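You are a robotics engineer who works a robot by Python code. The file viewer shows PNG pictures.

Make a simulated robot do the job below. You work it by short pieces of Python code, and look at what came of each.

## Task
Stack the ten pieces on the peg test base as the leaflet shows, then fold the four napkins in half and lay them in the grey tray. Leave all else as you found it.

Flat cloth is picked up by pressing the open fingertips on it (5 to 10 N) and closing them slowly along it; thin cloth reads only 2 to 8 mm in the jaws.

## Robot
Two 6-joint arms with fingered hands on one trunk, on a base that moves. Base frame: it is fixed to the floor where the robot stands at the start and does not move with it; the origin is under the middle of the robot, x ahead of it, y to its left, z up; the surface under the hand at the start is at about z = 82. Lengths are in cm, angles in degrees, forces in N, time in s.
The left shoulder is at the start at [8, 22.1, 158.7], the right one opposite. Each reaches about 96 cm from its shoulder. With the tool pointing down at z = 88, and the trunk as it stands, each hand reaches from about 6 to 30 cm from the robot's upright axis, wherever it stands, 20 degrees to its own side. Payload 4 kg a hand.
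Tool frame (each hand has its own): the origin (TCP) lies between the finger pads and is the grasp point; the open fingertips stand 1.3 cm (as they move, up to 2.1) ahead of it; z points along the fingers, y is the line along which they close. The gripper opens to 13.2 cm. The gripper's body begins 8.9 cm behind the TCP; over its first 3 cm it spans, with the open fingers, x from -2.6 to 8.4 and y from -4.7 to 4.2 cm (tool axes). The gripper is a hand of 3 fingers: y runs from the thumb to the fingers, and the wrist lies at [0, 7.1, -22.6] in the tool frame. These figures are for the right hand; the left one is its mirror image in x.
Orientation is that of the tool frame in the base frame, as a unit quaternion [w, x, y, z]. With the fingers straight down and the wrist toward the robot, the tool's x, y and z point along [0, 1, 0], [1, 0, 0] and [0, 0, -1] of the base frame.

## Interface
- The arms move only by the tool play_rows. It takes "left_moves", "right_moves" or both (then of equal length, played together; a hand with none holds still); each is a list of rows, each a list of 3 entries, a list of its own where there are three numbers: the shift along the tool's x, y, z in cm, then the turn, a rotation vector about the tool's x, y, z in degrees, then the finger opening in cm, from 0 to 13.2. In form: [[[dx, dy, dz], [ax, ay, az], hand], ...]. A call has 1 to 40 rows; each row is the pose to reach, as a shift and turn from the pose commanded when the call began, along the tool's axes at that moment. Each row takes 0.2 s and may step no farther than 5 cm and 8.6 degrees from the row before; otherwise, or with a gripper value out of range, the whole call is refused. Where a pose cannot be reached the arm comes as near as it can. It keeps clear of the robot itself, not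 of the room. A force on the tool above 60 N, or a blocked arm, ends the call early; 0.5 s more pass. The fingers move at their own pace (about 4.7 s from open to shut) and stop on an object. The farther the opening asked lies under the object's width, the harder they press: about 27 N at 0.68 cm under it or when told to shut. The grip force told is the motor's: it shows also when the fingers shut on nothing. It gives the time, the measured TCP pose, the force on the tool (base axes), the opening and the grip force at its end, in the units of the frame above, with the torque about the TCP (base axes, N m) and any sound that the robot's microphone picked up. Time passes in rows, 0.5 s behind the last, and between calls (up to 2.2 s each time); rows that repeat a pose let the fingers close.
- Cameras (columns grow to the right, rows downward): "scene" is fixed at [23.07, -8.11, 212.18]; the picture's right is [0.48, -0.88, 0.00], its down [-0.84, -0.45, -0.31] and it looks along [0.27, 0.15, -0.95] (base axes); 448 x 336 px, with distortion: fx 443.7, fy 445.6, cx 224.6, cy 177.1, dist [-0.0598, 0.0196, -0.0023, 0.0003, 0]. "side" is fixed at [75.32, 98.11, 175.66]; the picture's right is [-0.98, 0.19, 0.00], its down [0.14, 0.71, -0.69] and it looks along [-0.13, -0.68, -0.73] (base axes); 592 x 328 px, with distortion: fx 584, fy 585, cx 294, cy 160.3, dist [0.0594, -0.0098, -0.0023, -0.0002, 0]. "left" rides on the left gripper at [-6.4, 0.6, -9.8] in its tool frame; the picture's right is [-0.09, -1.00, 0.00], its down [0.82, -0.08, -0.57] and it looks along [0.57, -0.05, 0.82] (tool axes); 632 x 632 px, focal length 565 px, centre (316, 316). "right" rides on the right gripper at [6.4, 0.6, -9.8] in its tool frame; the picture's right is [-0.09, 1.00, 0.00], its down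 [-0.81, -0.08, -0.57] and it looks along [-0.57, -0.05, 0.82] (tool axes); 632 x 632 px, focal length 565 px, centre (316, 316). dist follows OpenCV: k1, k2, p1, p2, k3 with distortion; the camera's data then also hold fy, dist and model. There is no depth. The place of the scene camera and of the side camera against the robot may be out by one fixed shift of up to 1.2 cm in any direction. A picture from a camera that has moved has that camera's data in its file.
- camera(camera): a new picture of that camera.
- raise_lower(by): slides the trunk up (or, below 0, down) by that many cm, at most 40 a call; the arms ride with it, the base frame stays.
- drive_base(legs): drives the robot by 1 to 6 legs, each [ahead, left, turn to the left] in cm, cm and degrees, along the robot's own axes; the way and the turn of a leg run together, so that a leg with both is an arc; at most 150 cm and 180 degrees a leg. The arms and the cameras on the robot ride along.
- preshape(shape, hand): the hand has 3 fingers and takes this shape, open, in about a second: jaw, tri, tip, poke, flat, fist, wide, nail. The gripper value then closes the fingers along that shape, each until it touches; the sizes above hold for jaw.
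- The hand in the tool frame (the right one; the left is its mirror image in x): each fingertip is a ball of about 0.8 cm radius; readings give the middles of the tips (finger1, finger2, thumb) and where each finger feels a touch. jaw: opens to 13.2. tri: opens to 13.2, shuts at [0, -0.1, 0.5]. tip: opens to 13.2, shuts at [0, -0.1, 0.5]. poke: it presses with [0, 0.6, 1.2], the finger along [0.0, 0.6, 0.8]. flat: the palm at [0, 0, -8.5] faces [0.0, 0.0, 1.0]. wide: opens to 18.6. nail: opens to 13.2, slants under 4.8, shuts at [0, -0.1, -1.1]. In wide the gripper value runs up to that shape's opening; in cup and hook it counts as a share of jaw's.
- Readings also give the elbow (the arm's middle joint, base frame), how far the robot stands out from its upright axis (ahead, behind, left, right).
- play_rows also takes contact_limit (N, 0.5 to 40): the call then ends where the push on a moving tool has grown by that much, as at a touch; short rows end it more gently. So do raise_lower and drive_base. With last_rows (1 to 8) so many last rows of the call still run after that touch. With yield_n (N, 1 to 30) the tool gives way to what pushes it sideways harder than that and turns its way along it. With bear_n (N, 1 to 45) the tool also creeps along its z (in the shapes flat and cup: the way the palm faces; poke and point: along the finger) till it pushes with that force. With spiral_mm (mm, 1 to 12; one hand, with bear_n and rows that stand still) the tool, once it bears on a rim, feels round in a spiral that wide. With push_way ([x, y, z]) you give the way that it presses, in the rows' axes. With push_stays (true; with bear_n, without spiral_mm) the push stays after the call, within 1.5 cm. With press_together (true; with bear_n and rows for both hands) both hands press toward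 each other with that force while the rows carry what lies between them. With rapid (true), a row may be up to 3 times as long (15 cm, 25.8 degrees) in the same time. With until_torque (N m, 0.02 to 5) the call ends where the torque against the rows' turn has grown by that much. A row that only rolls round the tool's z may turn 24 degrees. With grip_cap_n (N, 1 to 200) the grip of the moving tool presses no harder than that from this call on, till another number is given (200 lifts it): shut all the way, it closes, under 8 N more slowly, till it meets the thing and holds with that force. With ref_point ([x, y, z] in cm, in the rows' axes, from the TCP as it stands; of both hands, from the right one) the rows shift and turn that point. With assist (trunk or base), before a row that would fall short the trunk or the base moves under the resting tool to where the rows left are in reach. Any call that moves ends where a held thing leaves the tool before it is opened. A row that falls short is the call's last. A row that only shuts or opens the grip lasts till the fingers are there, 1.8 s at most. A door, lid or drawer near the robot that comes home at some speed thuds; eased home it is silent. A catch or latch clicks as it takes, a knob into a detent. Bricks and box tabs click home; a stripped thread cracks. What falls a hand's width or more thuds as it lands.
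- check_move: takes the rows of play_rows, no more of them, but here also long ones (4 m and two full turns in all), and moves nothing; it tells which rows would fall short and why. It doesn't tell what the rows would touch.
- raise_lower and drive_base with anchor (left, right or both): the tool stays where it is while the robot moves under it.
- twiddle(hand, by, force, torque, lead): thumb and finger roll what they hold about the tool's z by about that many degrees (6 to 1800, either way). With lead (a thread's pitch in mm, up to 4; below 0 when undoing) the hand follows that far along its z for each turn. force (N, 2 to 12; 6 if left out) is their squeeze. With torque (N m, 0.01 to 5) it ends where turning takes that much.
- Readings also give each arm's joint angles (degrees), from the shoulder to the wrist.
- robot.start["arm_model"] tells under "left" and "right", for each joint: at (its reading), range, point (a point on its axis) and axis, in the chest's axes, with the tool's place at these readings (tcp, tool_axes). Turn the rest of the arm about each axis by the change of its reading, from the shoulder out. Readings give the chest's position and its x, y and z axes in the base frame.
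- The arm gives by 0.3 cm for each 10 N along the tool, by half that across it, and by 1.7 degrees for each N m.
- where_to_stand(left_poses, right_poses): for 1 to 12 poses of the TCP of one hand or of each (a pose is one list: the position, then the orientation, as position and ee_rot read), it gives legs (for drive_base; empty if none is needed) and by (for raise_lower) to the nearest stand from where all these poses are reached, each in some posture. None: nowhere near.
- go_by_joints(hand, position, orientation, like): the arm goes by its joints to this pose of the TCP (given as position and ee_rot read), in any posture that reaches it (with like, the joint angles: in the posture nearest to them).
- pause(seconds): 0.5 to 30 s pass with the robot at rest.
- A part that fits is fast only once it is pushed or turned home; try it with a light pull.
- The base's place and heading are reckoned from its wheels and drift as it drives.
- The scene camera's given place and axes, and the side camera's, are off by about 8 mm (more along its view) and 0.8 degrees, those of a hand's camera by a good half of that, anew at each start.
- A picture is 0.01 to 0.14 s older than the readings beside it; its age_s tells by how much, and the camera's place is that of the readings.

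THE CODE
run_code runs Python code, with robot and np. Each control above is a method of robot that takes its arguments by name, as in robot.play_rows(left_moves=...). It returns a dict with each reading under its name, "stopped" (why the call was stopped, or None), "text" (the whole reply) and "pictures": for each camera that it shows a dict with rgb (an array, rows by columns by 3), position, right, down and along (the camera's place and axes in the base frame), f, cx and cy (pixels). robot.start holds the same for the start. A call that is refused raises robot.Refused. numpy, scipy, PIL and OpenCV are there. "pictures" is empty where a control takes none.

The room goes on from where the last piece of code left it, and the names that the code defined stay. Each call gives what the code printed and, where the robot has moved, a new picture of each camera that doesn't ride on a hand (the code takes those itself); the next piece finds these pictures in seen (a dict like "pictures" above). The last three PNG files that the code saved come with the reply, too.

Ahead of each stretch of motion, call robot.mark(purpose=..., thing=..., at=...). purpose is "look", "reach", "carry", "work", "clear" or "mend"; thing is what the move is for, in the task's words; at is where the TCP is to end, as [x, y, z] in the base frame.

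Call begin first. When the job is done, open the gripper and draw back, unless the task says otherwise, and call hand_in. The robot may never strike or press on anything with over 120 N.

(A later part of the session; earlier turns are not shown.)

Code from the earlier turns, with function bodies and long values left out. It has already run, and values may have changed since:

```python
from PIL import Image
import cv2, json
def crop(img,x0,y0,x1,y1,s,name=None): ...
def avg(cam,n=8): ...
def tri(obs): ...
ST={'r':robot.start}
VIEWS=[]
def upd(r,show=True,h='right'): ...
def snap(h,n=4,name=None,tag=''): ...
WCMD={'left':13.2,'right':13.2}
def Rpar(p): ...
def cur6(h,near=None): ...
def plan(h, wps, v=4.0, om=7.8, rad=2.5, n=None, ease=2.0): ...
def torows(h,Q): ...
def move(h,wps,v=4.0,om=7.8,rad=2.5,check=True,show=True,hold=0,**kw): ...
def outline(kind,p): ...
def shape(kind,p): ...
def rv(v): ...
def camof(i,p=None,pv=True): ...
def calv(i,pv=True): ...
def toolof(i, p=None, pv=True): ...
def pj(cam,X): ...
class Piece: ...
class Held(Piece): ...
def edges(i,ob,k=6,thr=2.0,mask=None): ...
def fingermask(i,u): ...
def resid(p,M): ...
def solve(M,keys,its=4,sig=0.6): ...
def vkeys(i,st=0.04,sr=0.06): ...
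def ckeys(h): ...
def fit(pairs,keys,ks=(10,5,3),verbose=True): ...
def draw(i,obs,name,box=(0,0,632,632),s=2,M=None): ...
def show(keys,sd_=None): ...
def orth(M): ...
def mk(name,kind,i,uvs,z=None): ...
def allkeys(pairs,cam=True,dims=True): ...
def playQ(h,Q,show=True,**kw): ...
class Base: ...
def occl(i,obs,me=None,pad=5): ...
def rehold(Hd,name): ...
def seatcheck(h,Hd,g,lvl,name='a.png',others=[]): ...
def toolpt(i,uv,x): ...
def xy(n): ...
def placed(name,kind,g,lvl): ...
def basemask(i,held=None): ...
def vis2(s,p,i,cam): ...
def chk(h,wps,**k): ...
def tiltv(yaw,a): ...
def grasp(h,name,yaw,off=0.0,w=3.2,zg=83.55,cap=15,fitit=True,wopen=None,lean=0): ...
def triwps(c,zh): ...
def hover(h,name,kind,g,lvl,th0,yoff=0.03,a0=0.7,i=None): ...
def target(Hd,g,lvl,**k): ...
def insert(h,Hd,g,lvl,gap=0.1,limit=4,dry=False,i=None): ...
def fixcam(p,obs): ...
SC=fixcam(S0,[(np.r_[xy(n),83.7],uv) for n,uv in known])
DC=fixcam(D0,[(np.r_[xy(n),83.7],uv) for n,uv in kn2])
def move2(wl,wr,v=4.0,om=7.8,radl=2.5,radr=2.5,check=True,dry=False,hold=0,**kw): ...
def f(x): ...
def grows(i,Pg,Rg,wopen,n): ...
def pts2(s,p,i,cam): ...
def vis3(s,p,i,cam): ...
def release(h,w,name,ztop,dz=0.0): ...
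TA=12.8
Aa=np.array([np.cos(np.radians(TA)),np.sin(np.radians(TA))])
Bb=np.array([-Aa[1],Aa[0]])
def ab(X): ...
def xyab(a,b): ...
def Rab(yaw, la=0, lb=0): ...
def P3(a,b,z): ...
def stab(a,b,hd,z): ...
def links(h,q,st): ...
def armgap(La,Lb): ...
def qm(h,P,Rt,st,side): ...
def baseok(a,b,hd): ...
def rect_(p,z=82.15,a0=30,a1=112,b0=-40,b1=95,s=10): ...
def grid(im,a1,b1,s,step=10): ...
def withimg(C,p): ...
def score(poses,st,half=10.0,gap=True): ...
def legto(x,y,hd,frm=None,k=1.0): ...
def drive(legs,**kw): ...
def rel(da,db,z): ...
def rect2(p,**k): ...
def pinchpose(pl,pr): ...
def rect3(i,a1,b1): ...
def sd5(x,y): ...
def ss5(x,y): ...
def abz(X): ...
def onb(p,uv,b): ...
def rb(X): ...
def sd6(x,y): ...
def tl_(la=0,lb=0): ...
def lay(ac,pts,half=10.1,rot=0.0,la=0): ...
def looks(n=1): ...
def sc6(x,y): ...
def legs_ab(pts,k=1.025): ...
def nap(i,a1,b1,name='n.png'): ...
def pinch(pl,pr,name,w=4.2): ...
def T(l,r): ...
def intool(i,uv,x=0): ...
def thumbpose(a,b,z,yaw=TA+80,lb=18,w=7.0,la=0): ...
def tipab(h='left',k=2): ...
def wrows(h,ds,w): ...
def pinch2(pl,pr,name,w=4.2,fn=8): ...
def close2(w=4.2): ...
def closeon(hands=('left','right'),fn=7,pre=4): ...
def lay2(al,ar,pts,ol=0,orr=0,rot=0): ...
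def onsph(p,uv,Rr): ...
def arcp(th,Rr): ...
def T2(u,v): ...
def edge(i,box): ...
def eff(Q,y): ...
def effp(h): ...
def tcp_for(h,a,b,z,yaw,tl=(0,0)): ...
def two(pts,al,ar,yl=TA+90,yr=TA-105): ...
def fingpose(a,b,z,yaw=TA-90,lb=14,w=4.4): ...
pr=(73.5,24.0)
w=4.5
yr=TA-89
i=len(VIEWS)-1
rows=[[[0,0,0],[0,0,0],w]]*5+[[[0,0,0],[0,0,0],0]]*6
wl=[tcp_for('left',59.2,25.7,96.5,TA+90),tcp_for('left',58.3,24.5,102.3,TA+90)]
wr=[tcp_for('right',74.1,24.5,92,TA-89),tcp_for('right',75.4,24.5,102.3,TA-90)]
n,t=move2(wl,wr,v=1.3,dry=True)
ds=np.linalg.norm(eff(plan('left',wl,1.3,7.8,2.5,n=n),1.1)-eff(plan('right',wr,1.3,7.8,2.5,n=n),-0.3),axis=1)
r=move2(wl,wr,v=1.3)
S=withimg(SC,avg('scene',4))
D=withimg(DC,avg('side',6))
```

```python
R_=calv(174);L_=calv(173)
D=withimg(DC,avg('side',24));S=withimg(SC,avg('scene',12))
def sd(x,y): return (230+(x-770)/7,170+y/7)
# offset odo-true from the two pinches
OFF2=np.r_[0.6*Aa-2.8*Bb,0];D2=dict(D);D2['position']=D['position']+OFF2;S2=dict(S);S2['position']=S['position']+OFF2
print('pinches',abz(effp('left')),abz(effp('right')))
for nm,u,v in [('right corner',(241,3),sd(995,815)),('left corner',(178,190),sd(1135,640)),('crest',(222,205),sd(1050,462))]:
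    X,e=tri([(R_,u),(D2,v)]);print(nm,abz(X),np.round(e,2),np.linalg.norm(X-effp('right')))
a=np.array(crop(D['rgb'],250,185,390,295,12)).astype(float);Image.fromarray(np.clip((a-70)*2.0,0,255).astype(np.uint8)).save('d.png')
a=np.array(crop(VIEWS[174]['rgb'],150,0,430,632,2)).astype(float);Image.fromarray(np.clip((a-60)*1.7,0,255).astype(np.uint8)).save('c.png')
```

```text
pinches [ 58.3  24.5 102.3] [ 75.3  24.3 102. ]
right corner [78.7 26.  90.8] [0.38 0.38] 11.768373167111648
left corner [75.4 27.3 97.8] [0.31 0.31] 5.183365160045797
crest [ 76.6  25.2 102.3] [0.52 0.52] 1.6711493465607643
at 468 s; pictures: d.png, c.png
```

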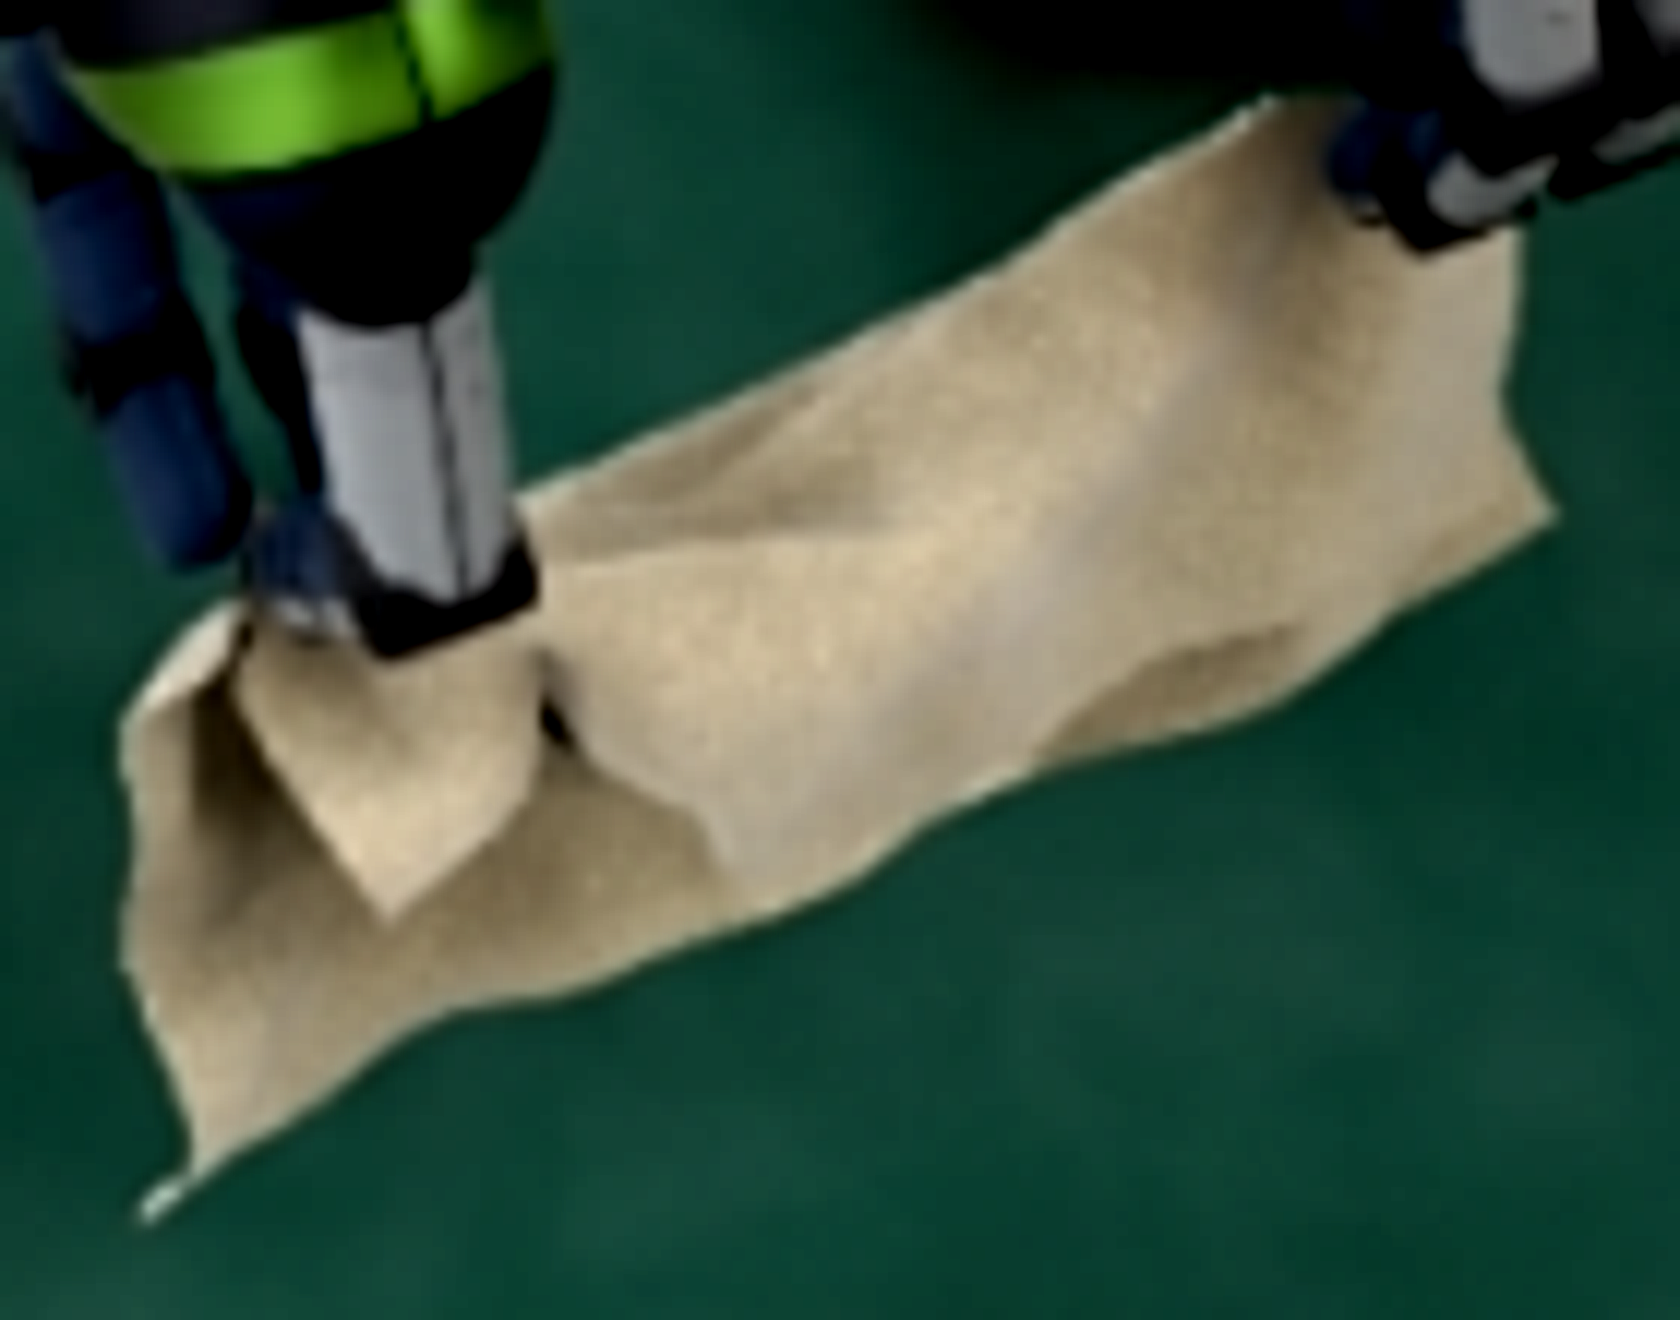

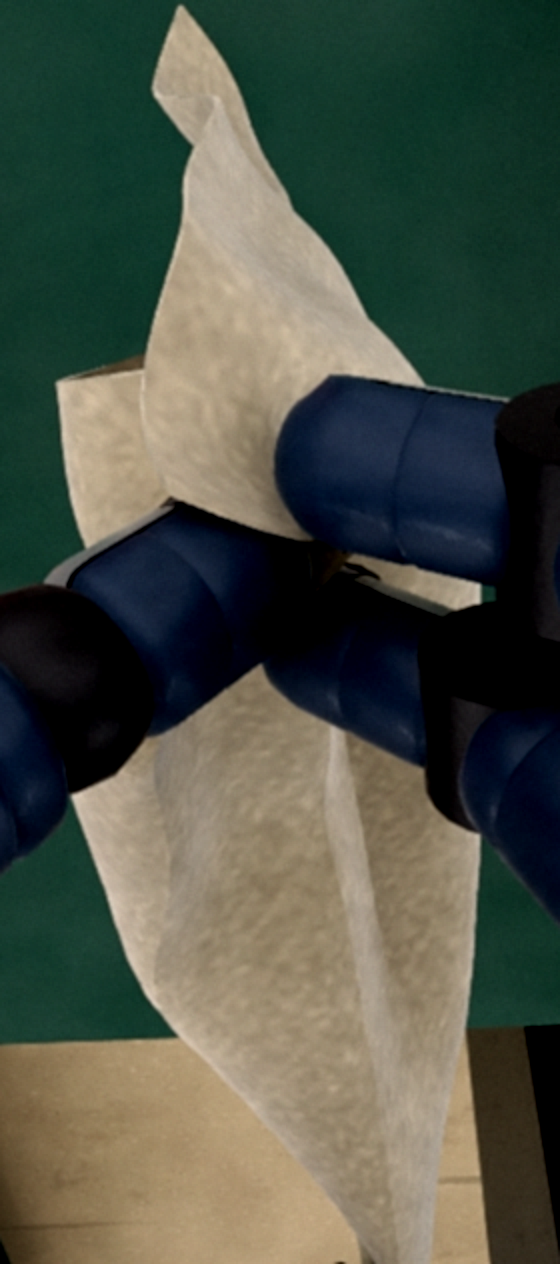

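```python
robot.mark(purpose='mend',thing='beige napkin: unfold its tucked far corner',at=P3(75.3,26,88.3).tolist())
wl=[tcp_for('left',59.0,19,98.5,TA+90),tcp_for('left',59.8,22.5,97,TA+90),tcp_for('left',60.6,26,96,TA+90)]
wr=[tcp_for('right',75.3,17.5,94,TA-90),tcp_for('right',75.3,22,90.9,TA-90),tcp_for('right',75.3,26,88.3,TA-90)]
def safe2(wl,wr,v,lim,rad=2.5,**kw):
    n,t=move2(wl,wr,v=v,radl=rad,radr=rad,dry=True);print(n,t.split('\nleft fingertips')[0])
    cs={h:(lambda t:(t[0]+t[1])/4+t[2]/2)(np.array(ST['r'][h+'_fingertips'])) for h in('left','right')}
    E={h:np.array([q[:3]+Rpar(q)@cs[h] for q in plan(h,w_,v,7.8,rad,n=n)]) for h,w_ in(('left',wl),('right',wr))}
    ds=np.linalg.norm(E['left']-E['right'],axis=1);print(np.round(ds,1));assert ds.max()<lim
    return move2(wl,wr,v=v,radl=rad,radr=rad,**kw)
def looks2(box=(230,180,390,300)):
    snap('left',n=1);snap('right',n=1,name='r1.png');print(len(VIEWS)-1)
    globals()['S']=withimg(SC,avg('scene',4));globals()['D']=withimg(DC,avg('side',8))
    Image.fromarray(np.hstack([np.array(crop(S['rgb'],90,70,200,190,7)),np.array(crop(D['rgb'],*box,7))])).save('s.png')
r=safe2(wl,wr,1.3,17.4)
looks2((230,208,390,328))
```

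```text
18 every row is in reach
[17.  17.  17.  17.  17.1 17.1 17.  16.9 16.7 16.6 16.5 16.4 16.3 16.3 16.4 16.5 16.6 16.6]
t 471.9 left [53.65 37.61 96.21] yaw 103.10 tilt [ 0.25 -0.2 ] F [0.2, -0.7, -0.7] w 0.32 g 18.1 stop None base [2.12, 11.9, 41.8] chest 142.15
    ["left joints allow a turn about the tool's z of: [30.0, -70.0]", "right joints allow a turn about the tool's z of: [40.0, -60.0]"]
t 471.9 right [67.77 41.86 88.55] yaw -77.03 tilt [ 0.05 -0.46] F [0.7, 0.2, 0.8] w 0.54 g 22.2 stop None base [2.12, 11.9, 41.8] chest 142.15
    ["left joints allow a turn about the tool's z of: [30.0, -70.0]", "right joints allow a turn about the tool's z of: [40.0, -60.0]"]
176
at 472 s; pictures: scene, side, r1.png, s.png
```

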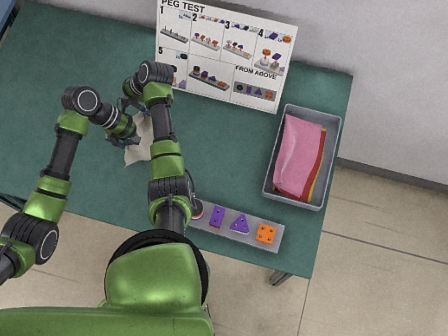

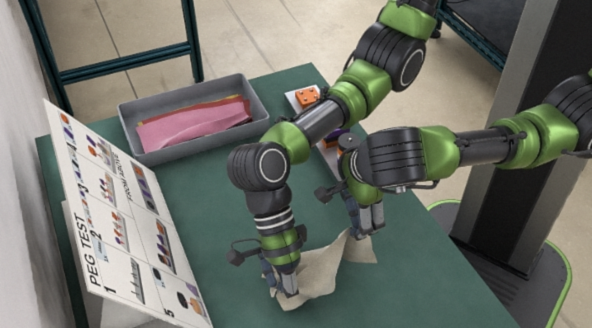

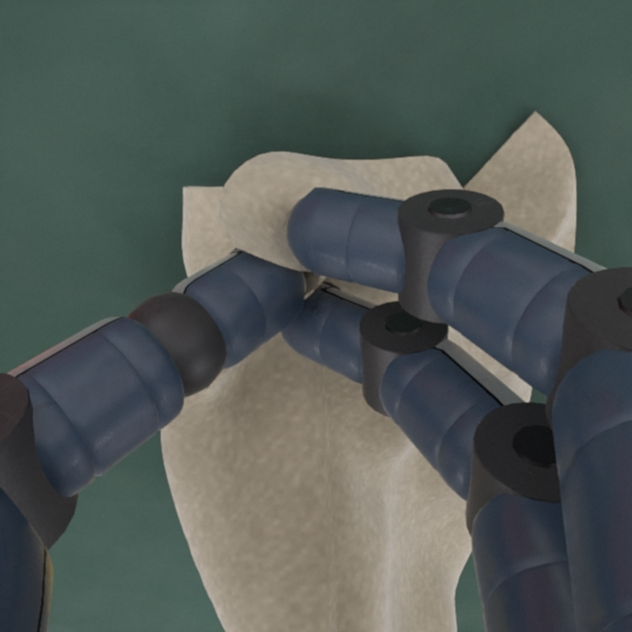

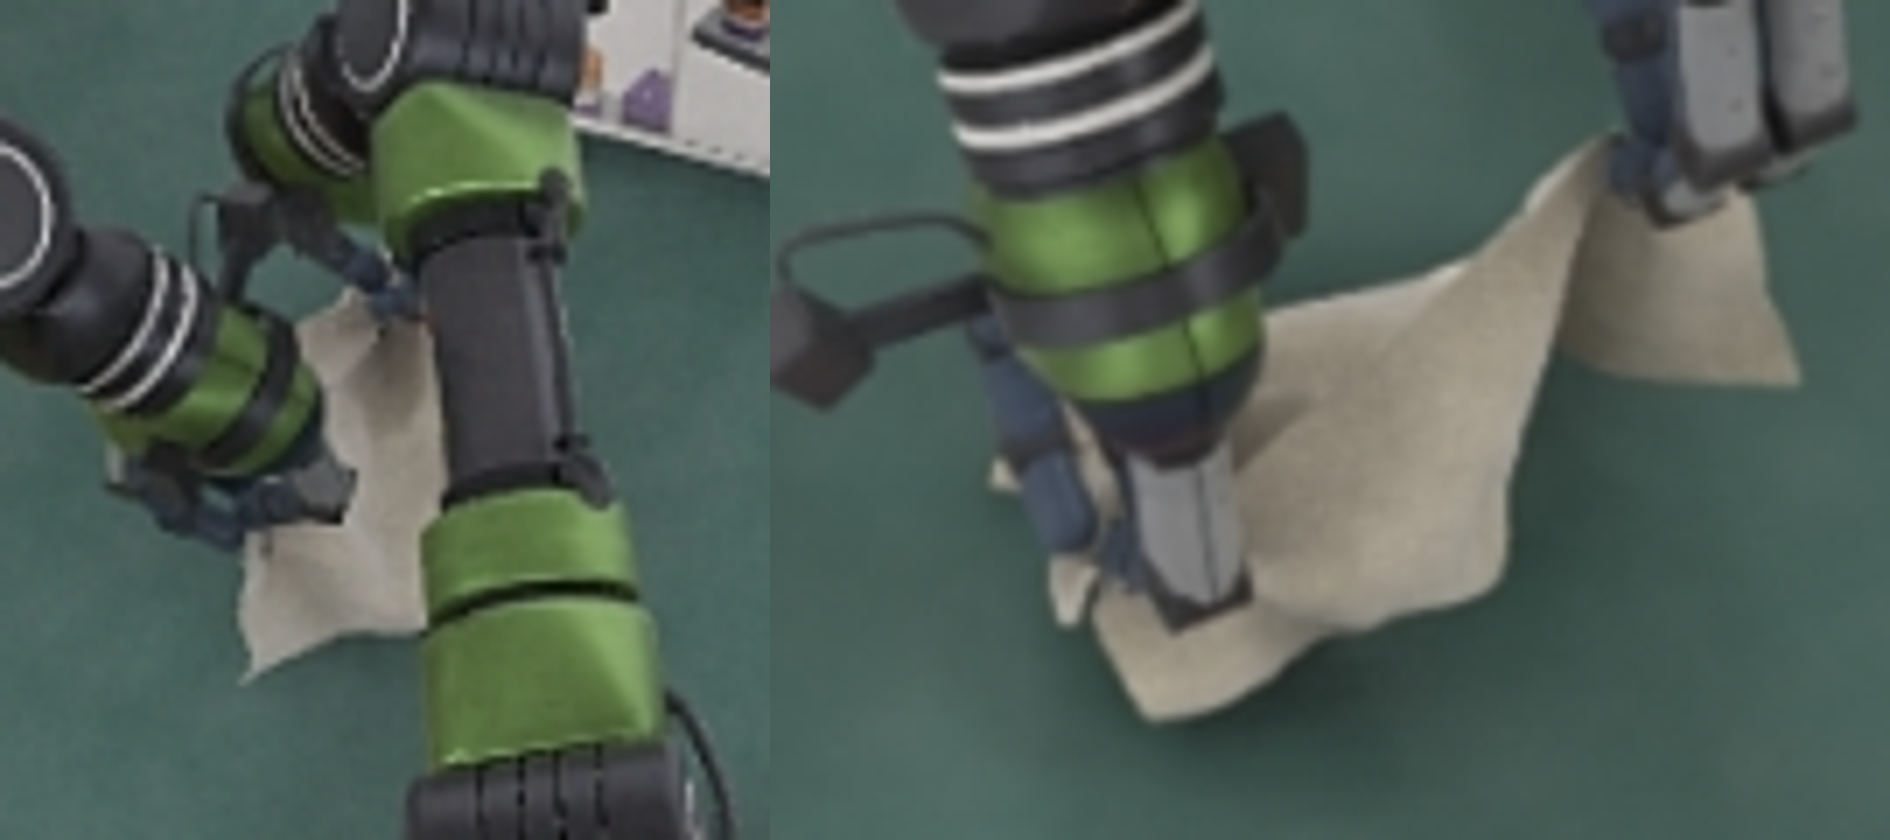

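```python
wl=[tcp_for('left',60.4,26,92.3,TA+90),tcp_for('left',59.7,20,90.7,TA+90),tcp_for('left',59.7,13.5,90.5,TA+90)]
wr=[tcp_for('right',75.3,26,85.2,TA-90),tcp_for('right',75.3,20,84.4,TA-90),tcp_for('right',75.3,13,84.4,TA-90)]
r=safe2(wl,wr,1.1,17.3,rad=1.2)
looks2((220,178,380,298))
```

```text
17 every row is in reach
[16.6 16.6 16.6 16.6 16.6 16.6 16.7 16.8 16.8 16.8 16.8 16.8 16.8 16.8 16.8 16.8 16.8]
t 476.1 left [55.4  25.36 90.66] yaw 102.52 tilt [-0.02  0.23] F [-0.2, -0.3, 0.1] w 0.32 g 18.1 stop None base [2.13, 11.9, 41.8] chest 142.14
    ["left joints allow a turn about the tool's z of: [40.0, -60.0]", "right joints allow a turn about the tool's z of: [30.0, -110.0]"]
t 476.1 right [70.59 29.2  84.51] yaw -77.03 tilt [0.07 0.35] F [0.4, 0.6, 0.1] w 0.54 g 22.5 stop None base [2.13, 11.9, 41.8] chest 142.14
    ["left joints allow a turn about the tool's z of: [40.0, -60.0]", "right joints allow a turn about the tool's z of: [30.0, -110.0]"]
178
at 476 s; pictures: scene, side, r1.png, s.png
```

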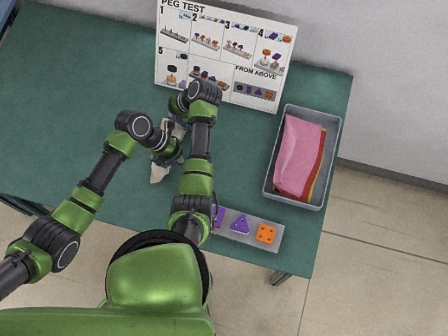

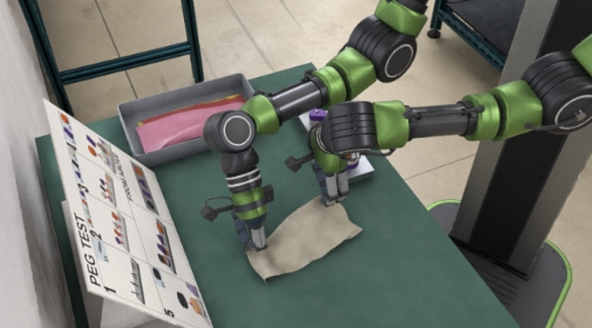

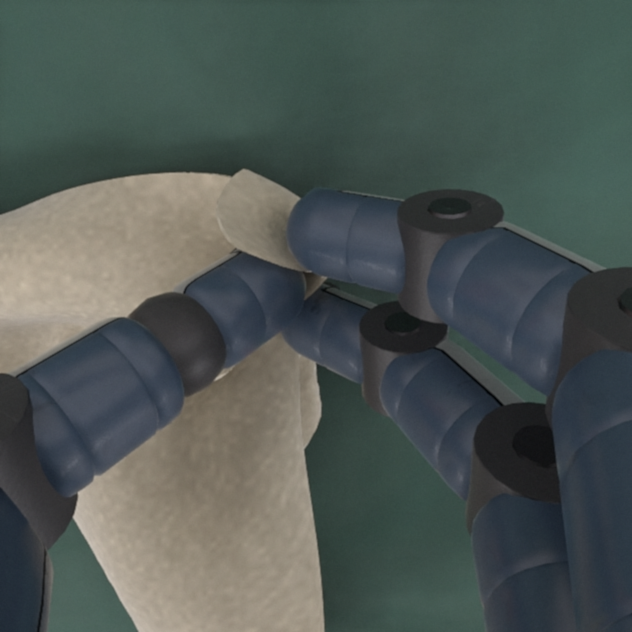

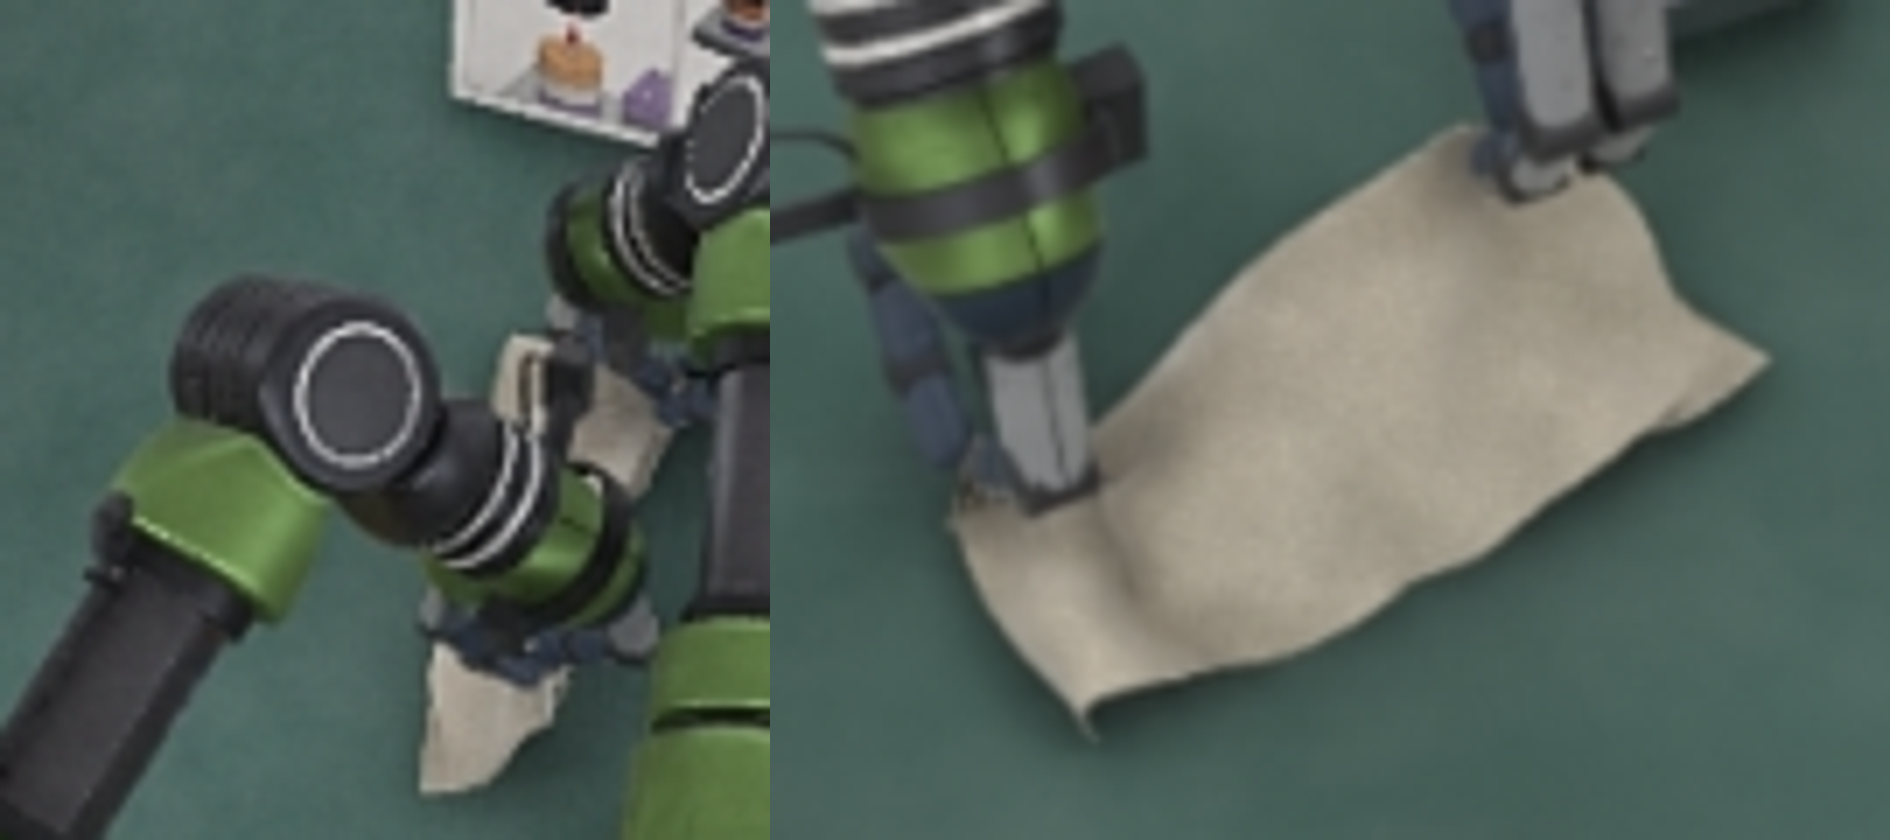

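```python
looks2()
print(abz(effp('left')),abz(effp('right')),cur6('left'),cur6('right'))
Image.fromarray(np.hstack([VIEWS[-2]['rgb'],VIEWS[-1]['rgb']])).save('r1.png')
Image.fromarray(np.vstack([np.array(crop(D['rgb'],0,0,592,328,2)),np.pad(np.array(crop(S['rgb'],0,0,448,336,2)),((0,0),(0,288),(0,0)))])).save('full.png')
```

```text
180
[59.6 13.6 90.5] [75.3 13.  84.3] [ 55.4   25.36  90.66 102.52   0.23   0.02] [ 70.59  29.2   84.51 -77.03   0.35  -0.07]
at 476 s; pictures: s.png, r1.png, full.png
```

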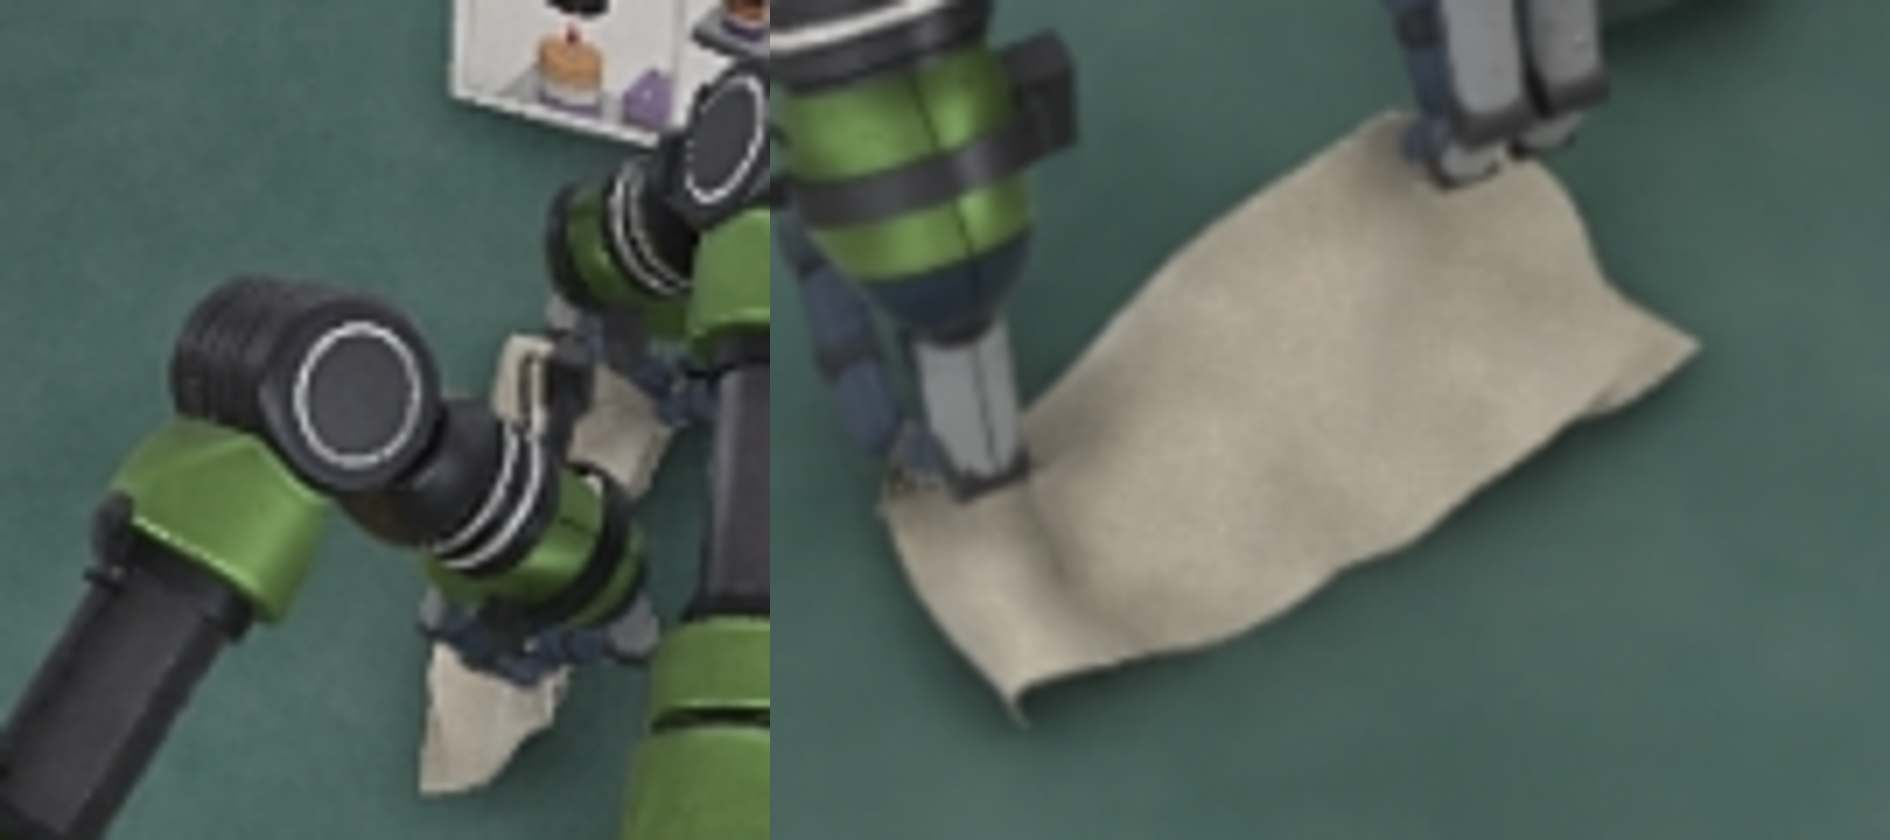

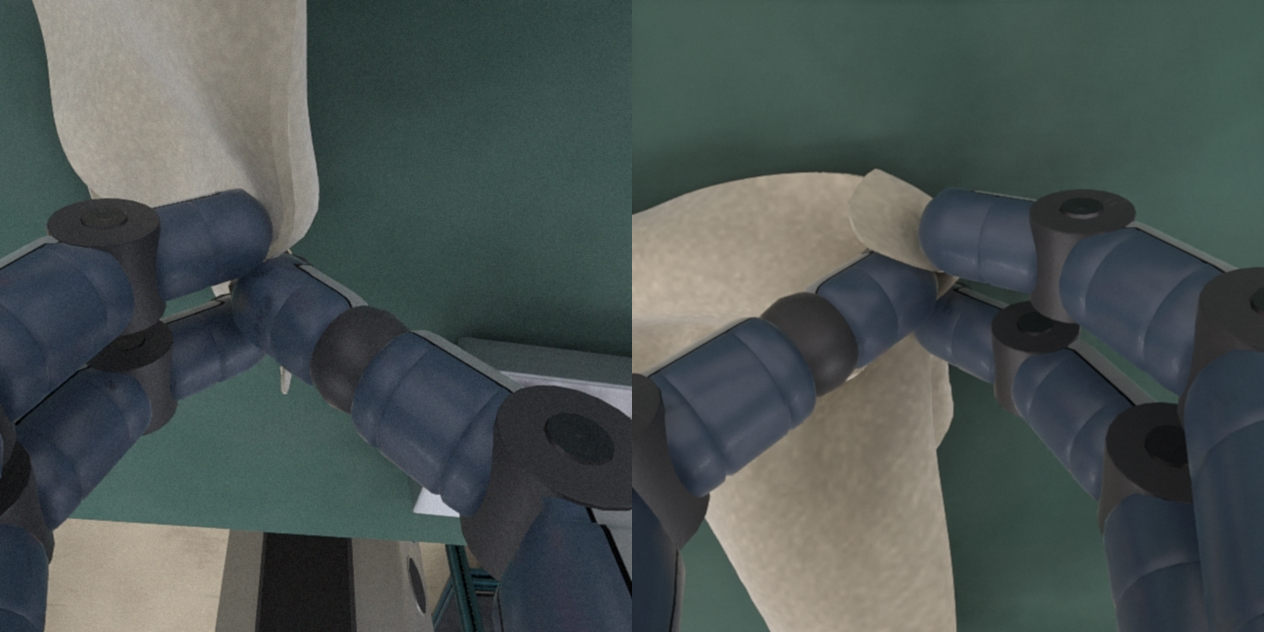

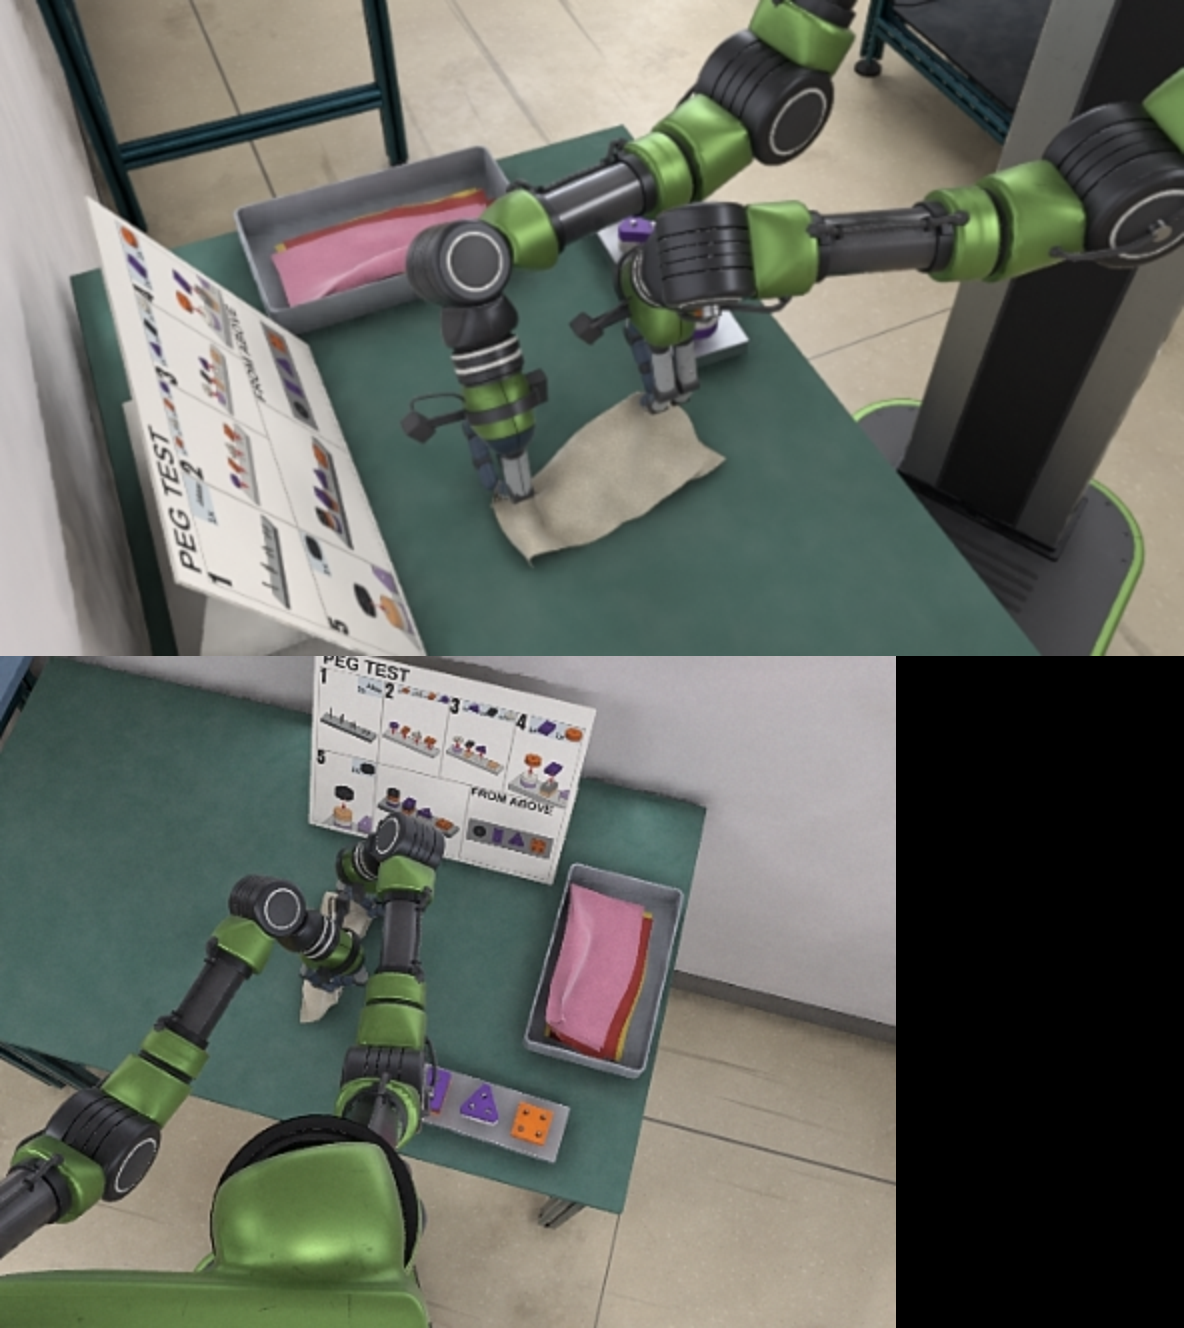

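```python
robot.mark(purpose='carry',thing='beige napkin',at=P3(76.4,13,99).tolist())
wl=[tcp_for('left',59.7,13.2,92,TA+90),tcp_for('left',59.8,13.5,99,TA+90)]
wr=[tcp_for('right',75.9,12.8,90,TA-90),tcp_for('right',76.4,13.5,99,TA-90)]
r=safe2(wl,wr,1.3,17.2)
robot.pause(seconds=1.0)
looks2((220,150,400,300))
Image.fromarray(np.hstack([VIEWS[-2]['rgb'],VIEWS[-1]['rgb']])).save('r1.png')
```

```text
14 every row is in reach
[16.8 16.7 16.6 16.5 16.5 16.5 16.5 16.6 16.6 16.6 16.5 16.6 16.6 16.6]
t 479.2 left [55.58 25.39 99.16] yaw 102.63 tilt [-0.03  0.23] F [-0.4, -0.4, -0.9] w 0.32 g 18.0 stop None base [2.12, 11.9, 41.8] chest 142.14
    ["left joints allow a turn about the tool's z of: [40.0, -60.0]", "right joints allow a turn about the tool's z of: [40.0, -20.0]"]
t 479.2 right [71.52 29.96 99.21] yaw -77.37 tilt [-0.1  -0.13] F [0.4, 0.3, 0.0] w 0.54 g 22.4 stop None base [2.12, 11.9, 41.8] chest 142.14
    ["left joints allow a turn about the tool's z of: [40.0, -60.0]", "right joints allow a turn about the tool's z of: [40.0, -20.0]"]
182
Traceback (most recent call last):
  File "code171", line 7, in <module>
    looks2((220,150,400,300))
    ~~~~~~^^^^^^^^^^^^^^^^^^^
  File "code167", line 13, in looks2
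    Image.fromarray(np.hstack([np.array(crop(S['rgb'],90,70,200,190,7)),np.array(crop(D['rgb'],*box,7))])).save('s.png')
                    ~~~~~~~~~^^^^^^^^^^^^^^^^^^^^^^^^^^^^^^^^^^^^^^^^^^^^^^^^^^^^^^^^^^^^^^^^^^^^^^^^^^^^
ValueError: all the input array dimensions except for the concatenation axis must match exactly, but along dimension 0, the array at index 0 has size 840 and the array at index 1 has size 1050
at 480 s; pictures: scene, side, r1.png
```

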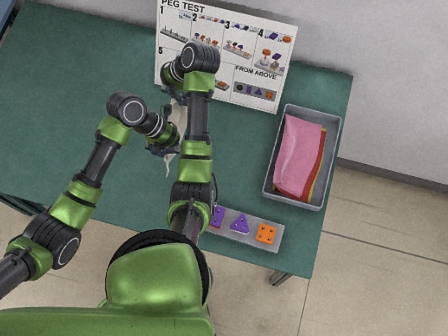

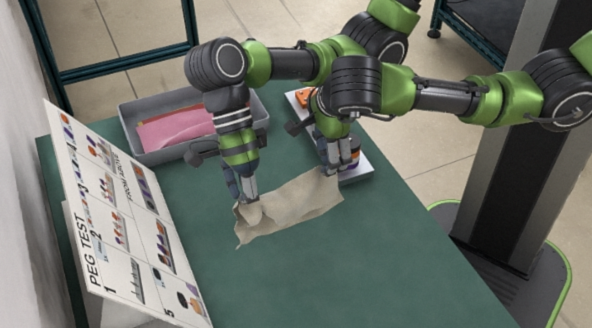

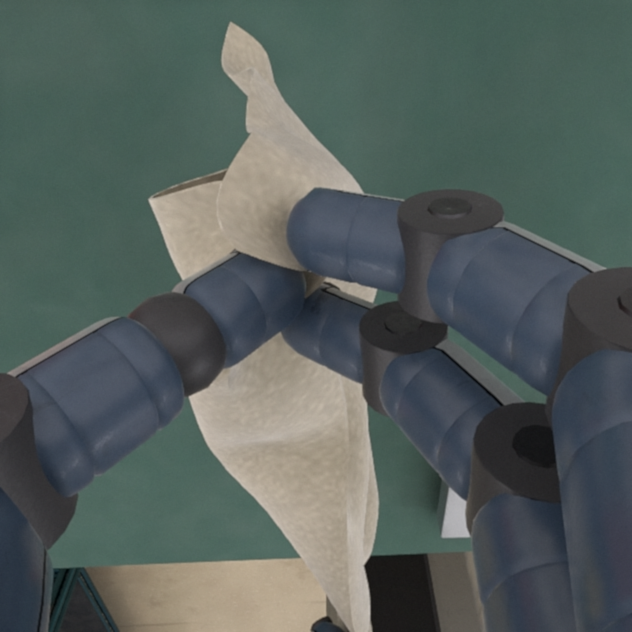

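```python
crop(D['rgb'],210,140,370,270,8,'s.png')
Image.fromarray(np.hstack([VIEWS[-2]['rgb'],VIEWS[-1]['rgb']])).save('r1.png')
```

```text
at 480 s; pictures: s.png, r1.png
```

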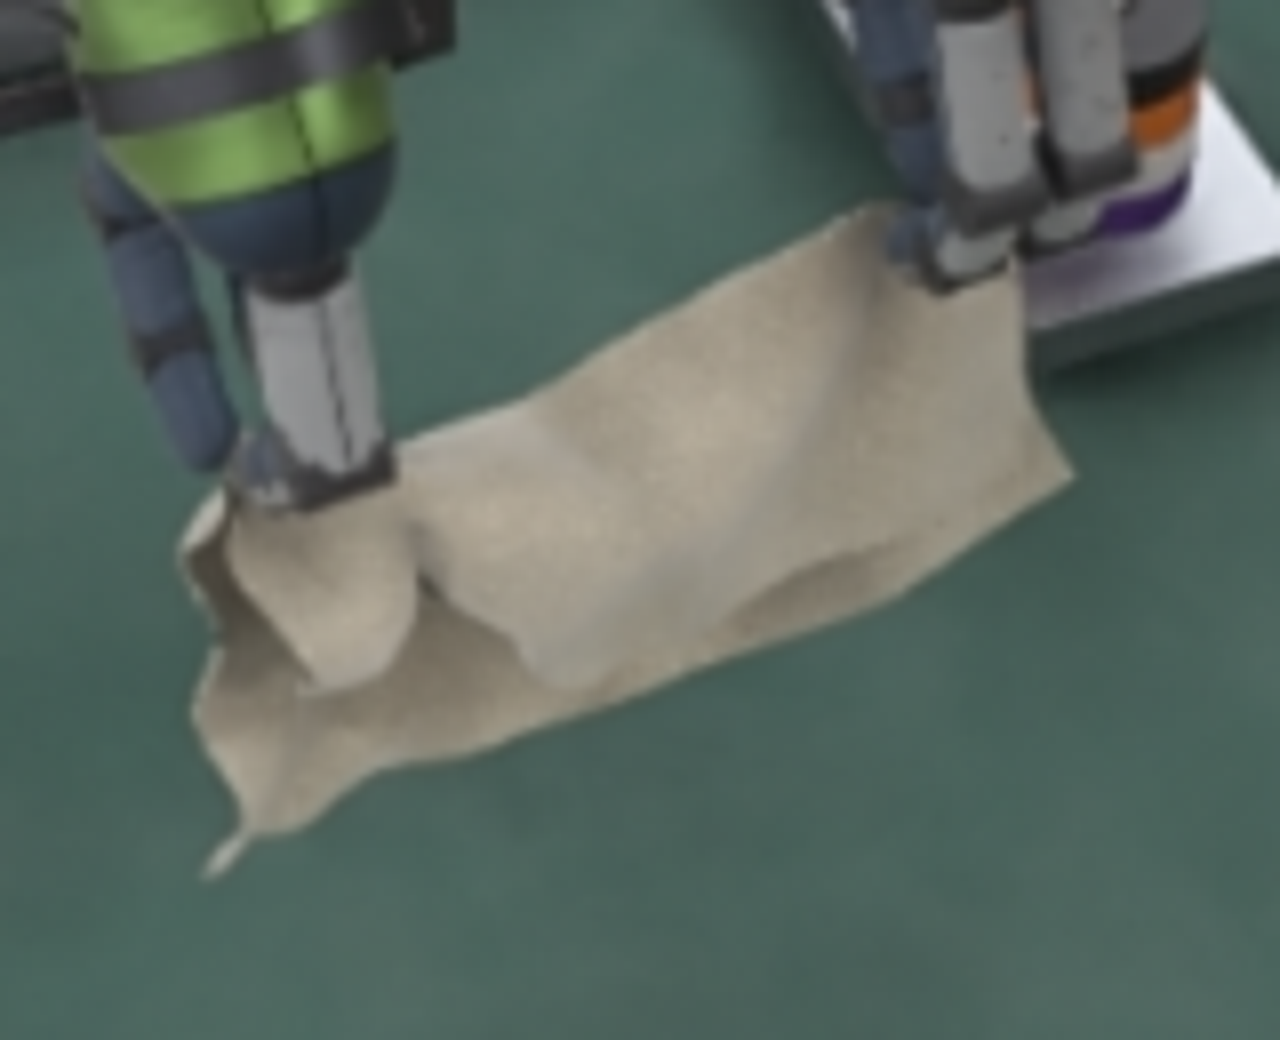

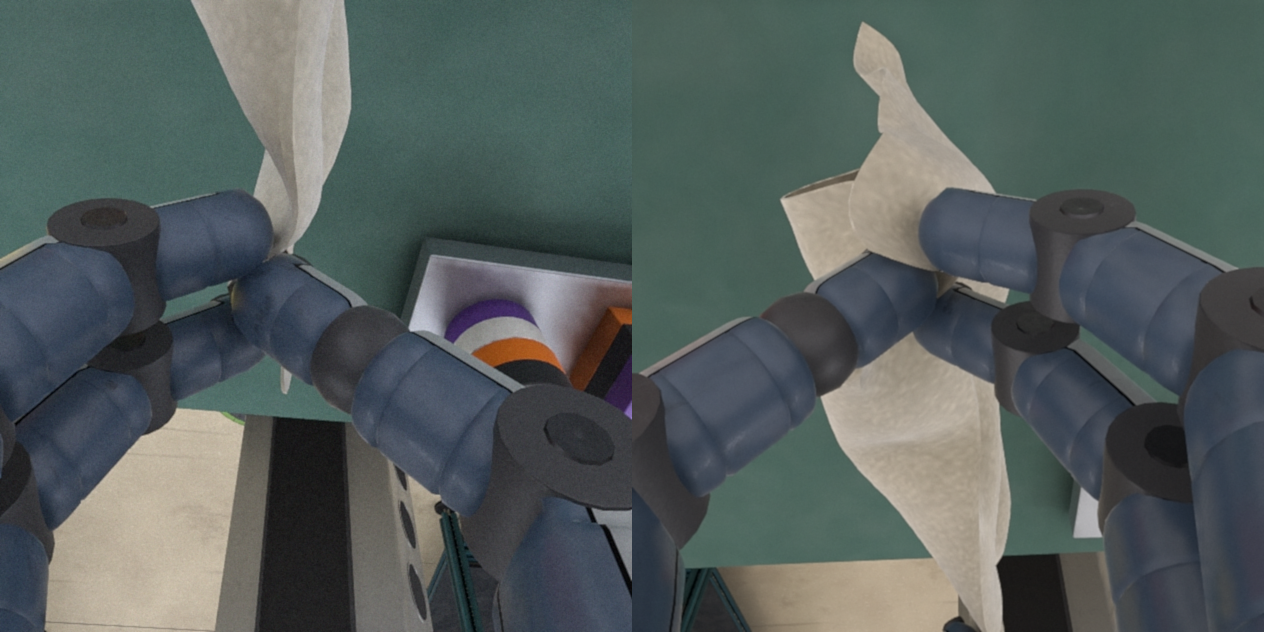

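```python
idx=[i for i in range(150,len(VIEWS)) if VIEWS[i]['h']=='right']
print([(i,np.round(abz(VIEWS[i]['P']),1).tolist(),round(VIEWS[i]['tips'][0][1]-VIEWS[i]['tips'][2][1],1)) for i in idx])
def sheet(ii,name,n=3,s=632):
    ims=[]
    for i in ii:
        im=cv2.resize(VIEWS[i]['rgb'],(s,s)).copy();cv2.putText(im,str(i),(10,30),0,1,(255,255,0),2);ims.append(im)
    while len(ims)%n: ims.append(np.zeros_like(ims[0]))
    Image.fromarray(np.vstack([np.hstack(ims[k:k+n]) for k in range(0,len(ims),n)])).save(name)
sheet(idx[-18:-12],'a1.png');sheet(idx[-12:-6],'a2.png');sheet(idx[-6:],'a3.png')
```

```text
[(150, [89.9, 65.2, 102.4], 1.7), (152, [81.4, -23.0, 102.4], 1.7), (154, [75.7, 25.8, 102.4], 1.7), (156, [75.1, 39.2, 84.8], 1.7), (157, [78.4, 33.9, 93.0], 6.2), (158, [76.5, 32.7, 83.7], 5.1), (159, [76.5, 32.7, 83.5], 5.1), (160, [76.3, 32.6, 83.4], 1.0), (162, [75.6, 37.2, 103.8], 0.8), (164, [75.9, 18.7, 84.2], 0.8), (165, [76.4, 18.3, 88.5], 0.8), (166, [75.9, 20.7, 84.3], 0.8), (167, [77.4, 26.0, 92.9], 6.2), (168, [76.3, 22.0, 84.5], 6.4), (169, [74.1, 16.2, 84.2], 6.2), (170, [77.1, 24.0, 91.9], 7.7), (171, [73.5, 24.1, 83.9], 6.2), (172, [73.6, 24.2, 83.3], 1.8), (174, [75.3, 24.1, 102.2], 1.5), (176, [75.4, 25.8, 88.6], 1.5), (178, [75.3, 12.8, 84.5], 1.5), (180, [75.3, 12.8, 84.5], 1.5), (182, [76.4, 13.4, 99.2], 1.5)]
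at 480 s; pictures: a1.png, a2.png, a3.png
```

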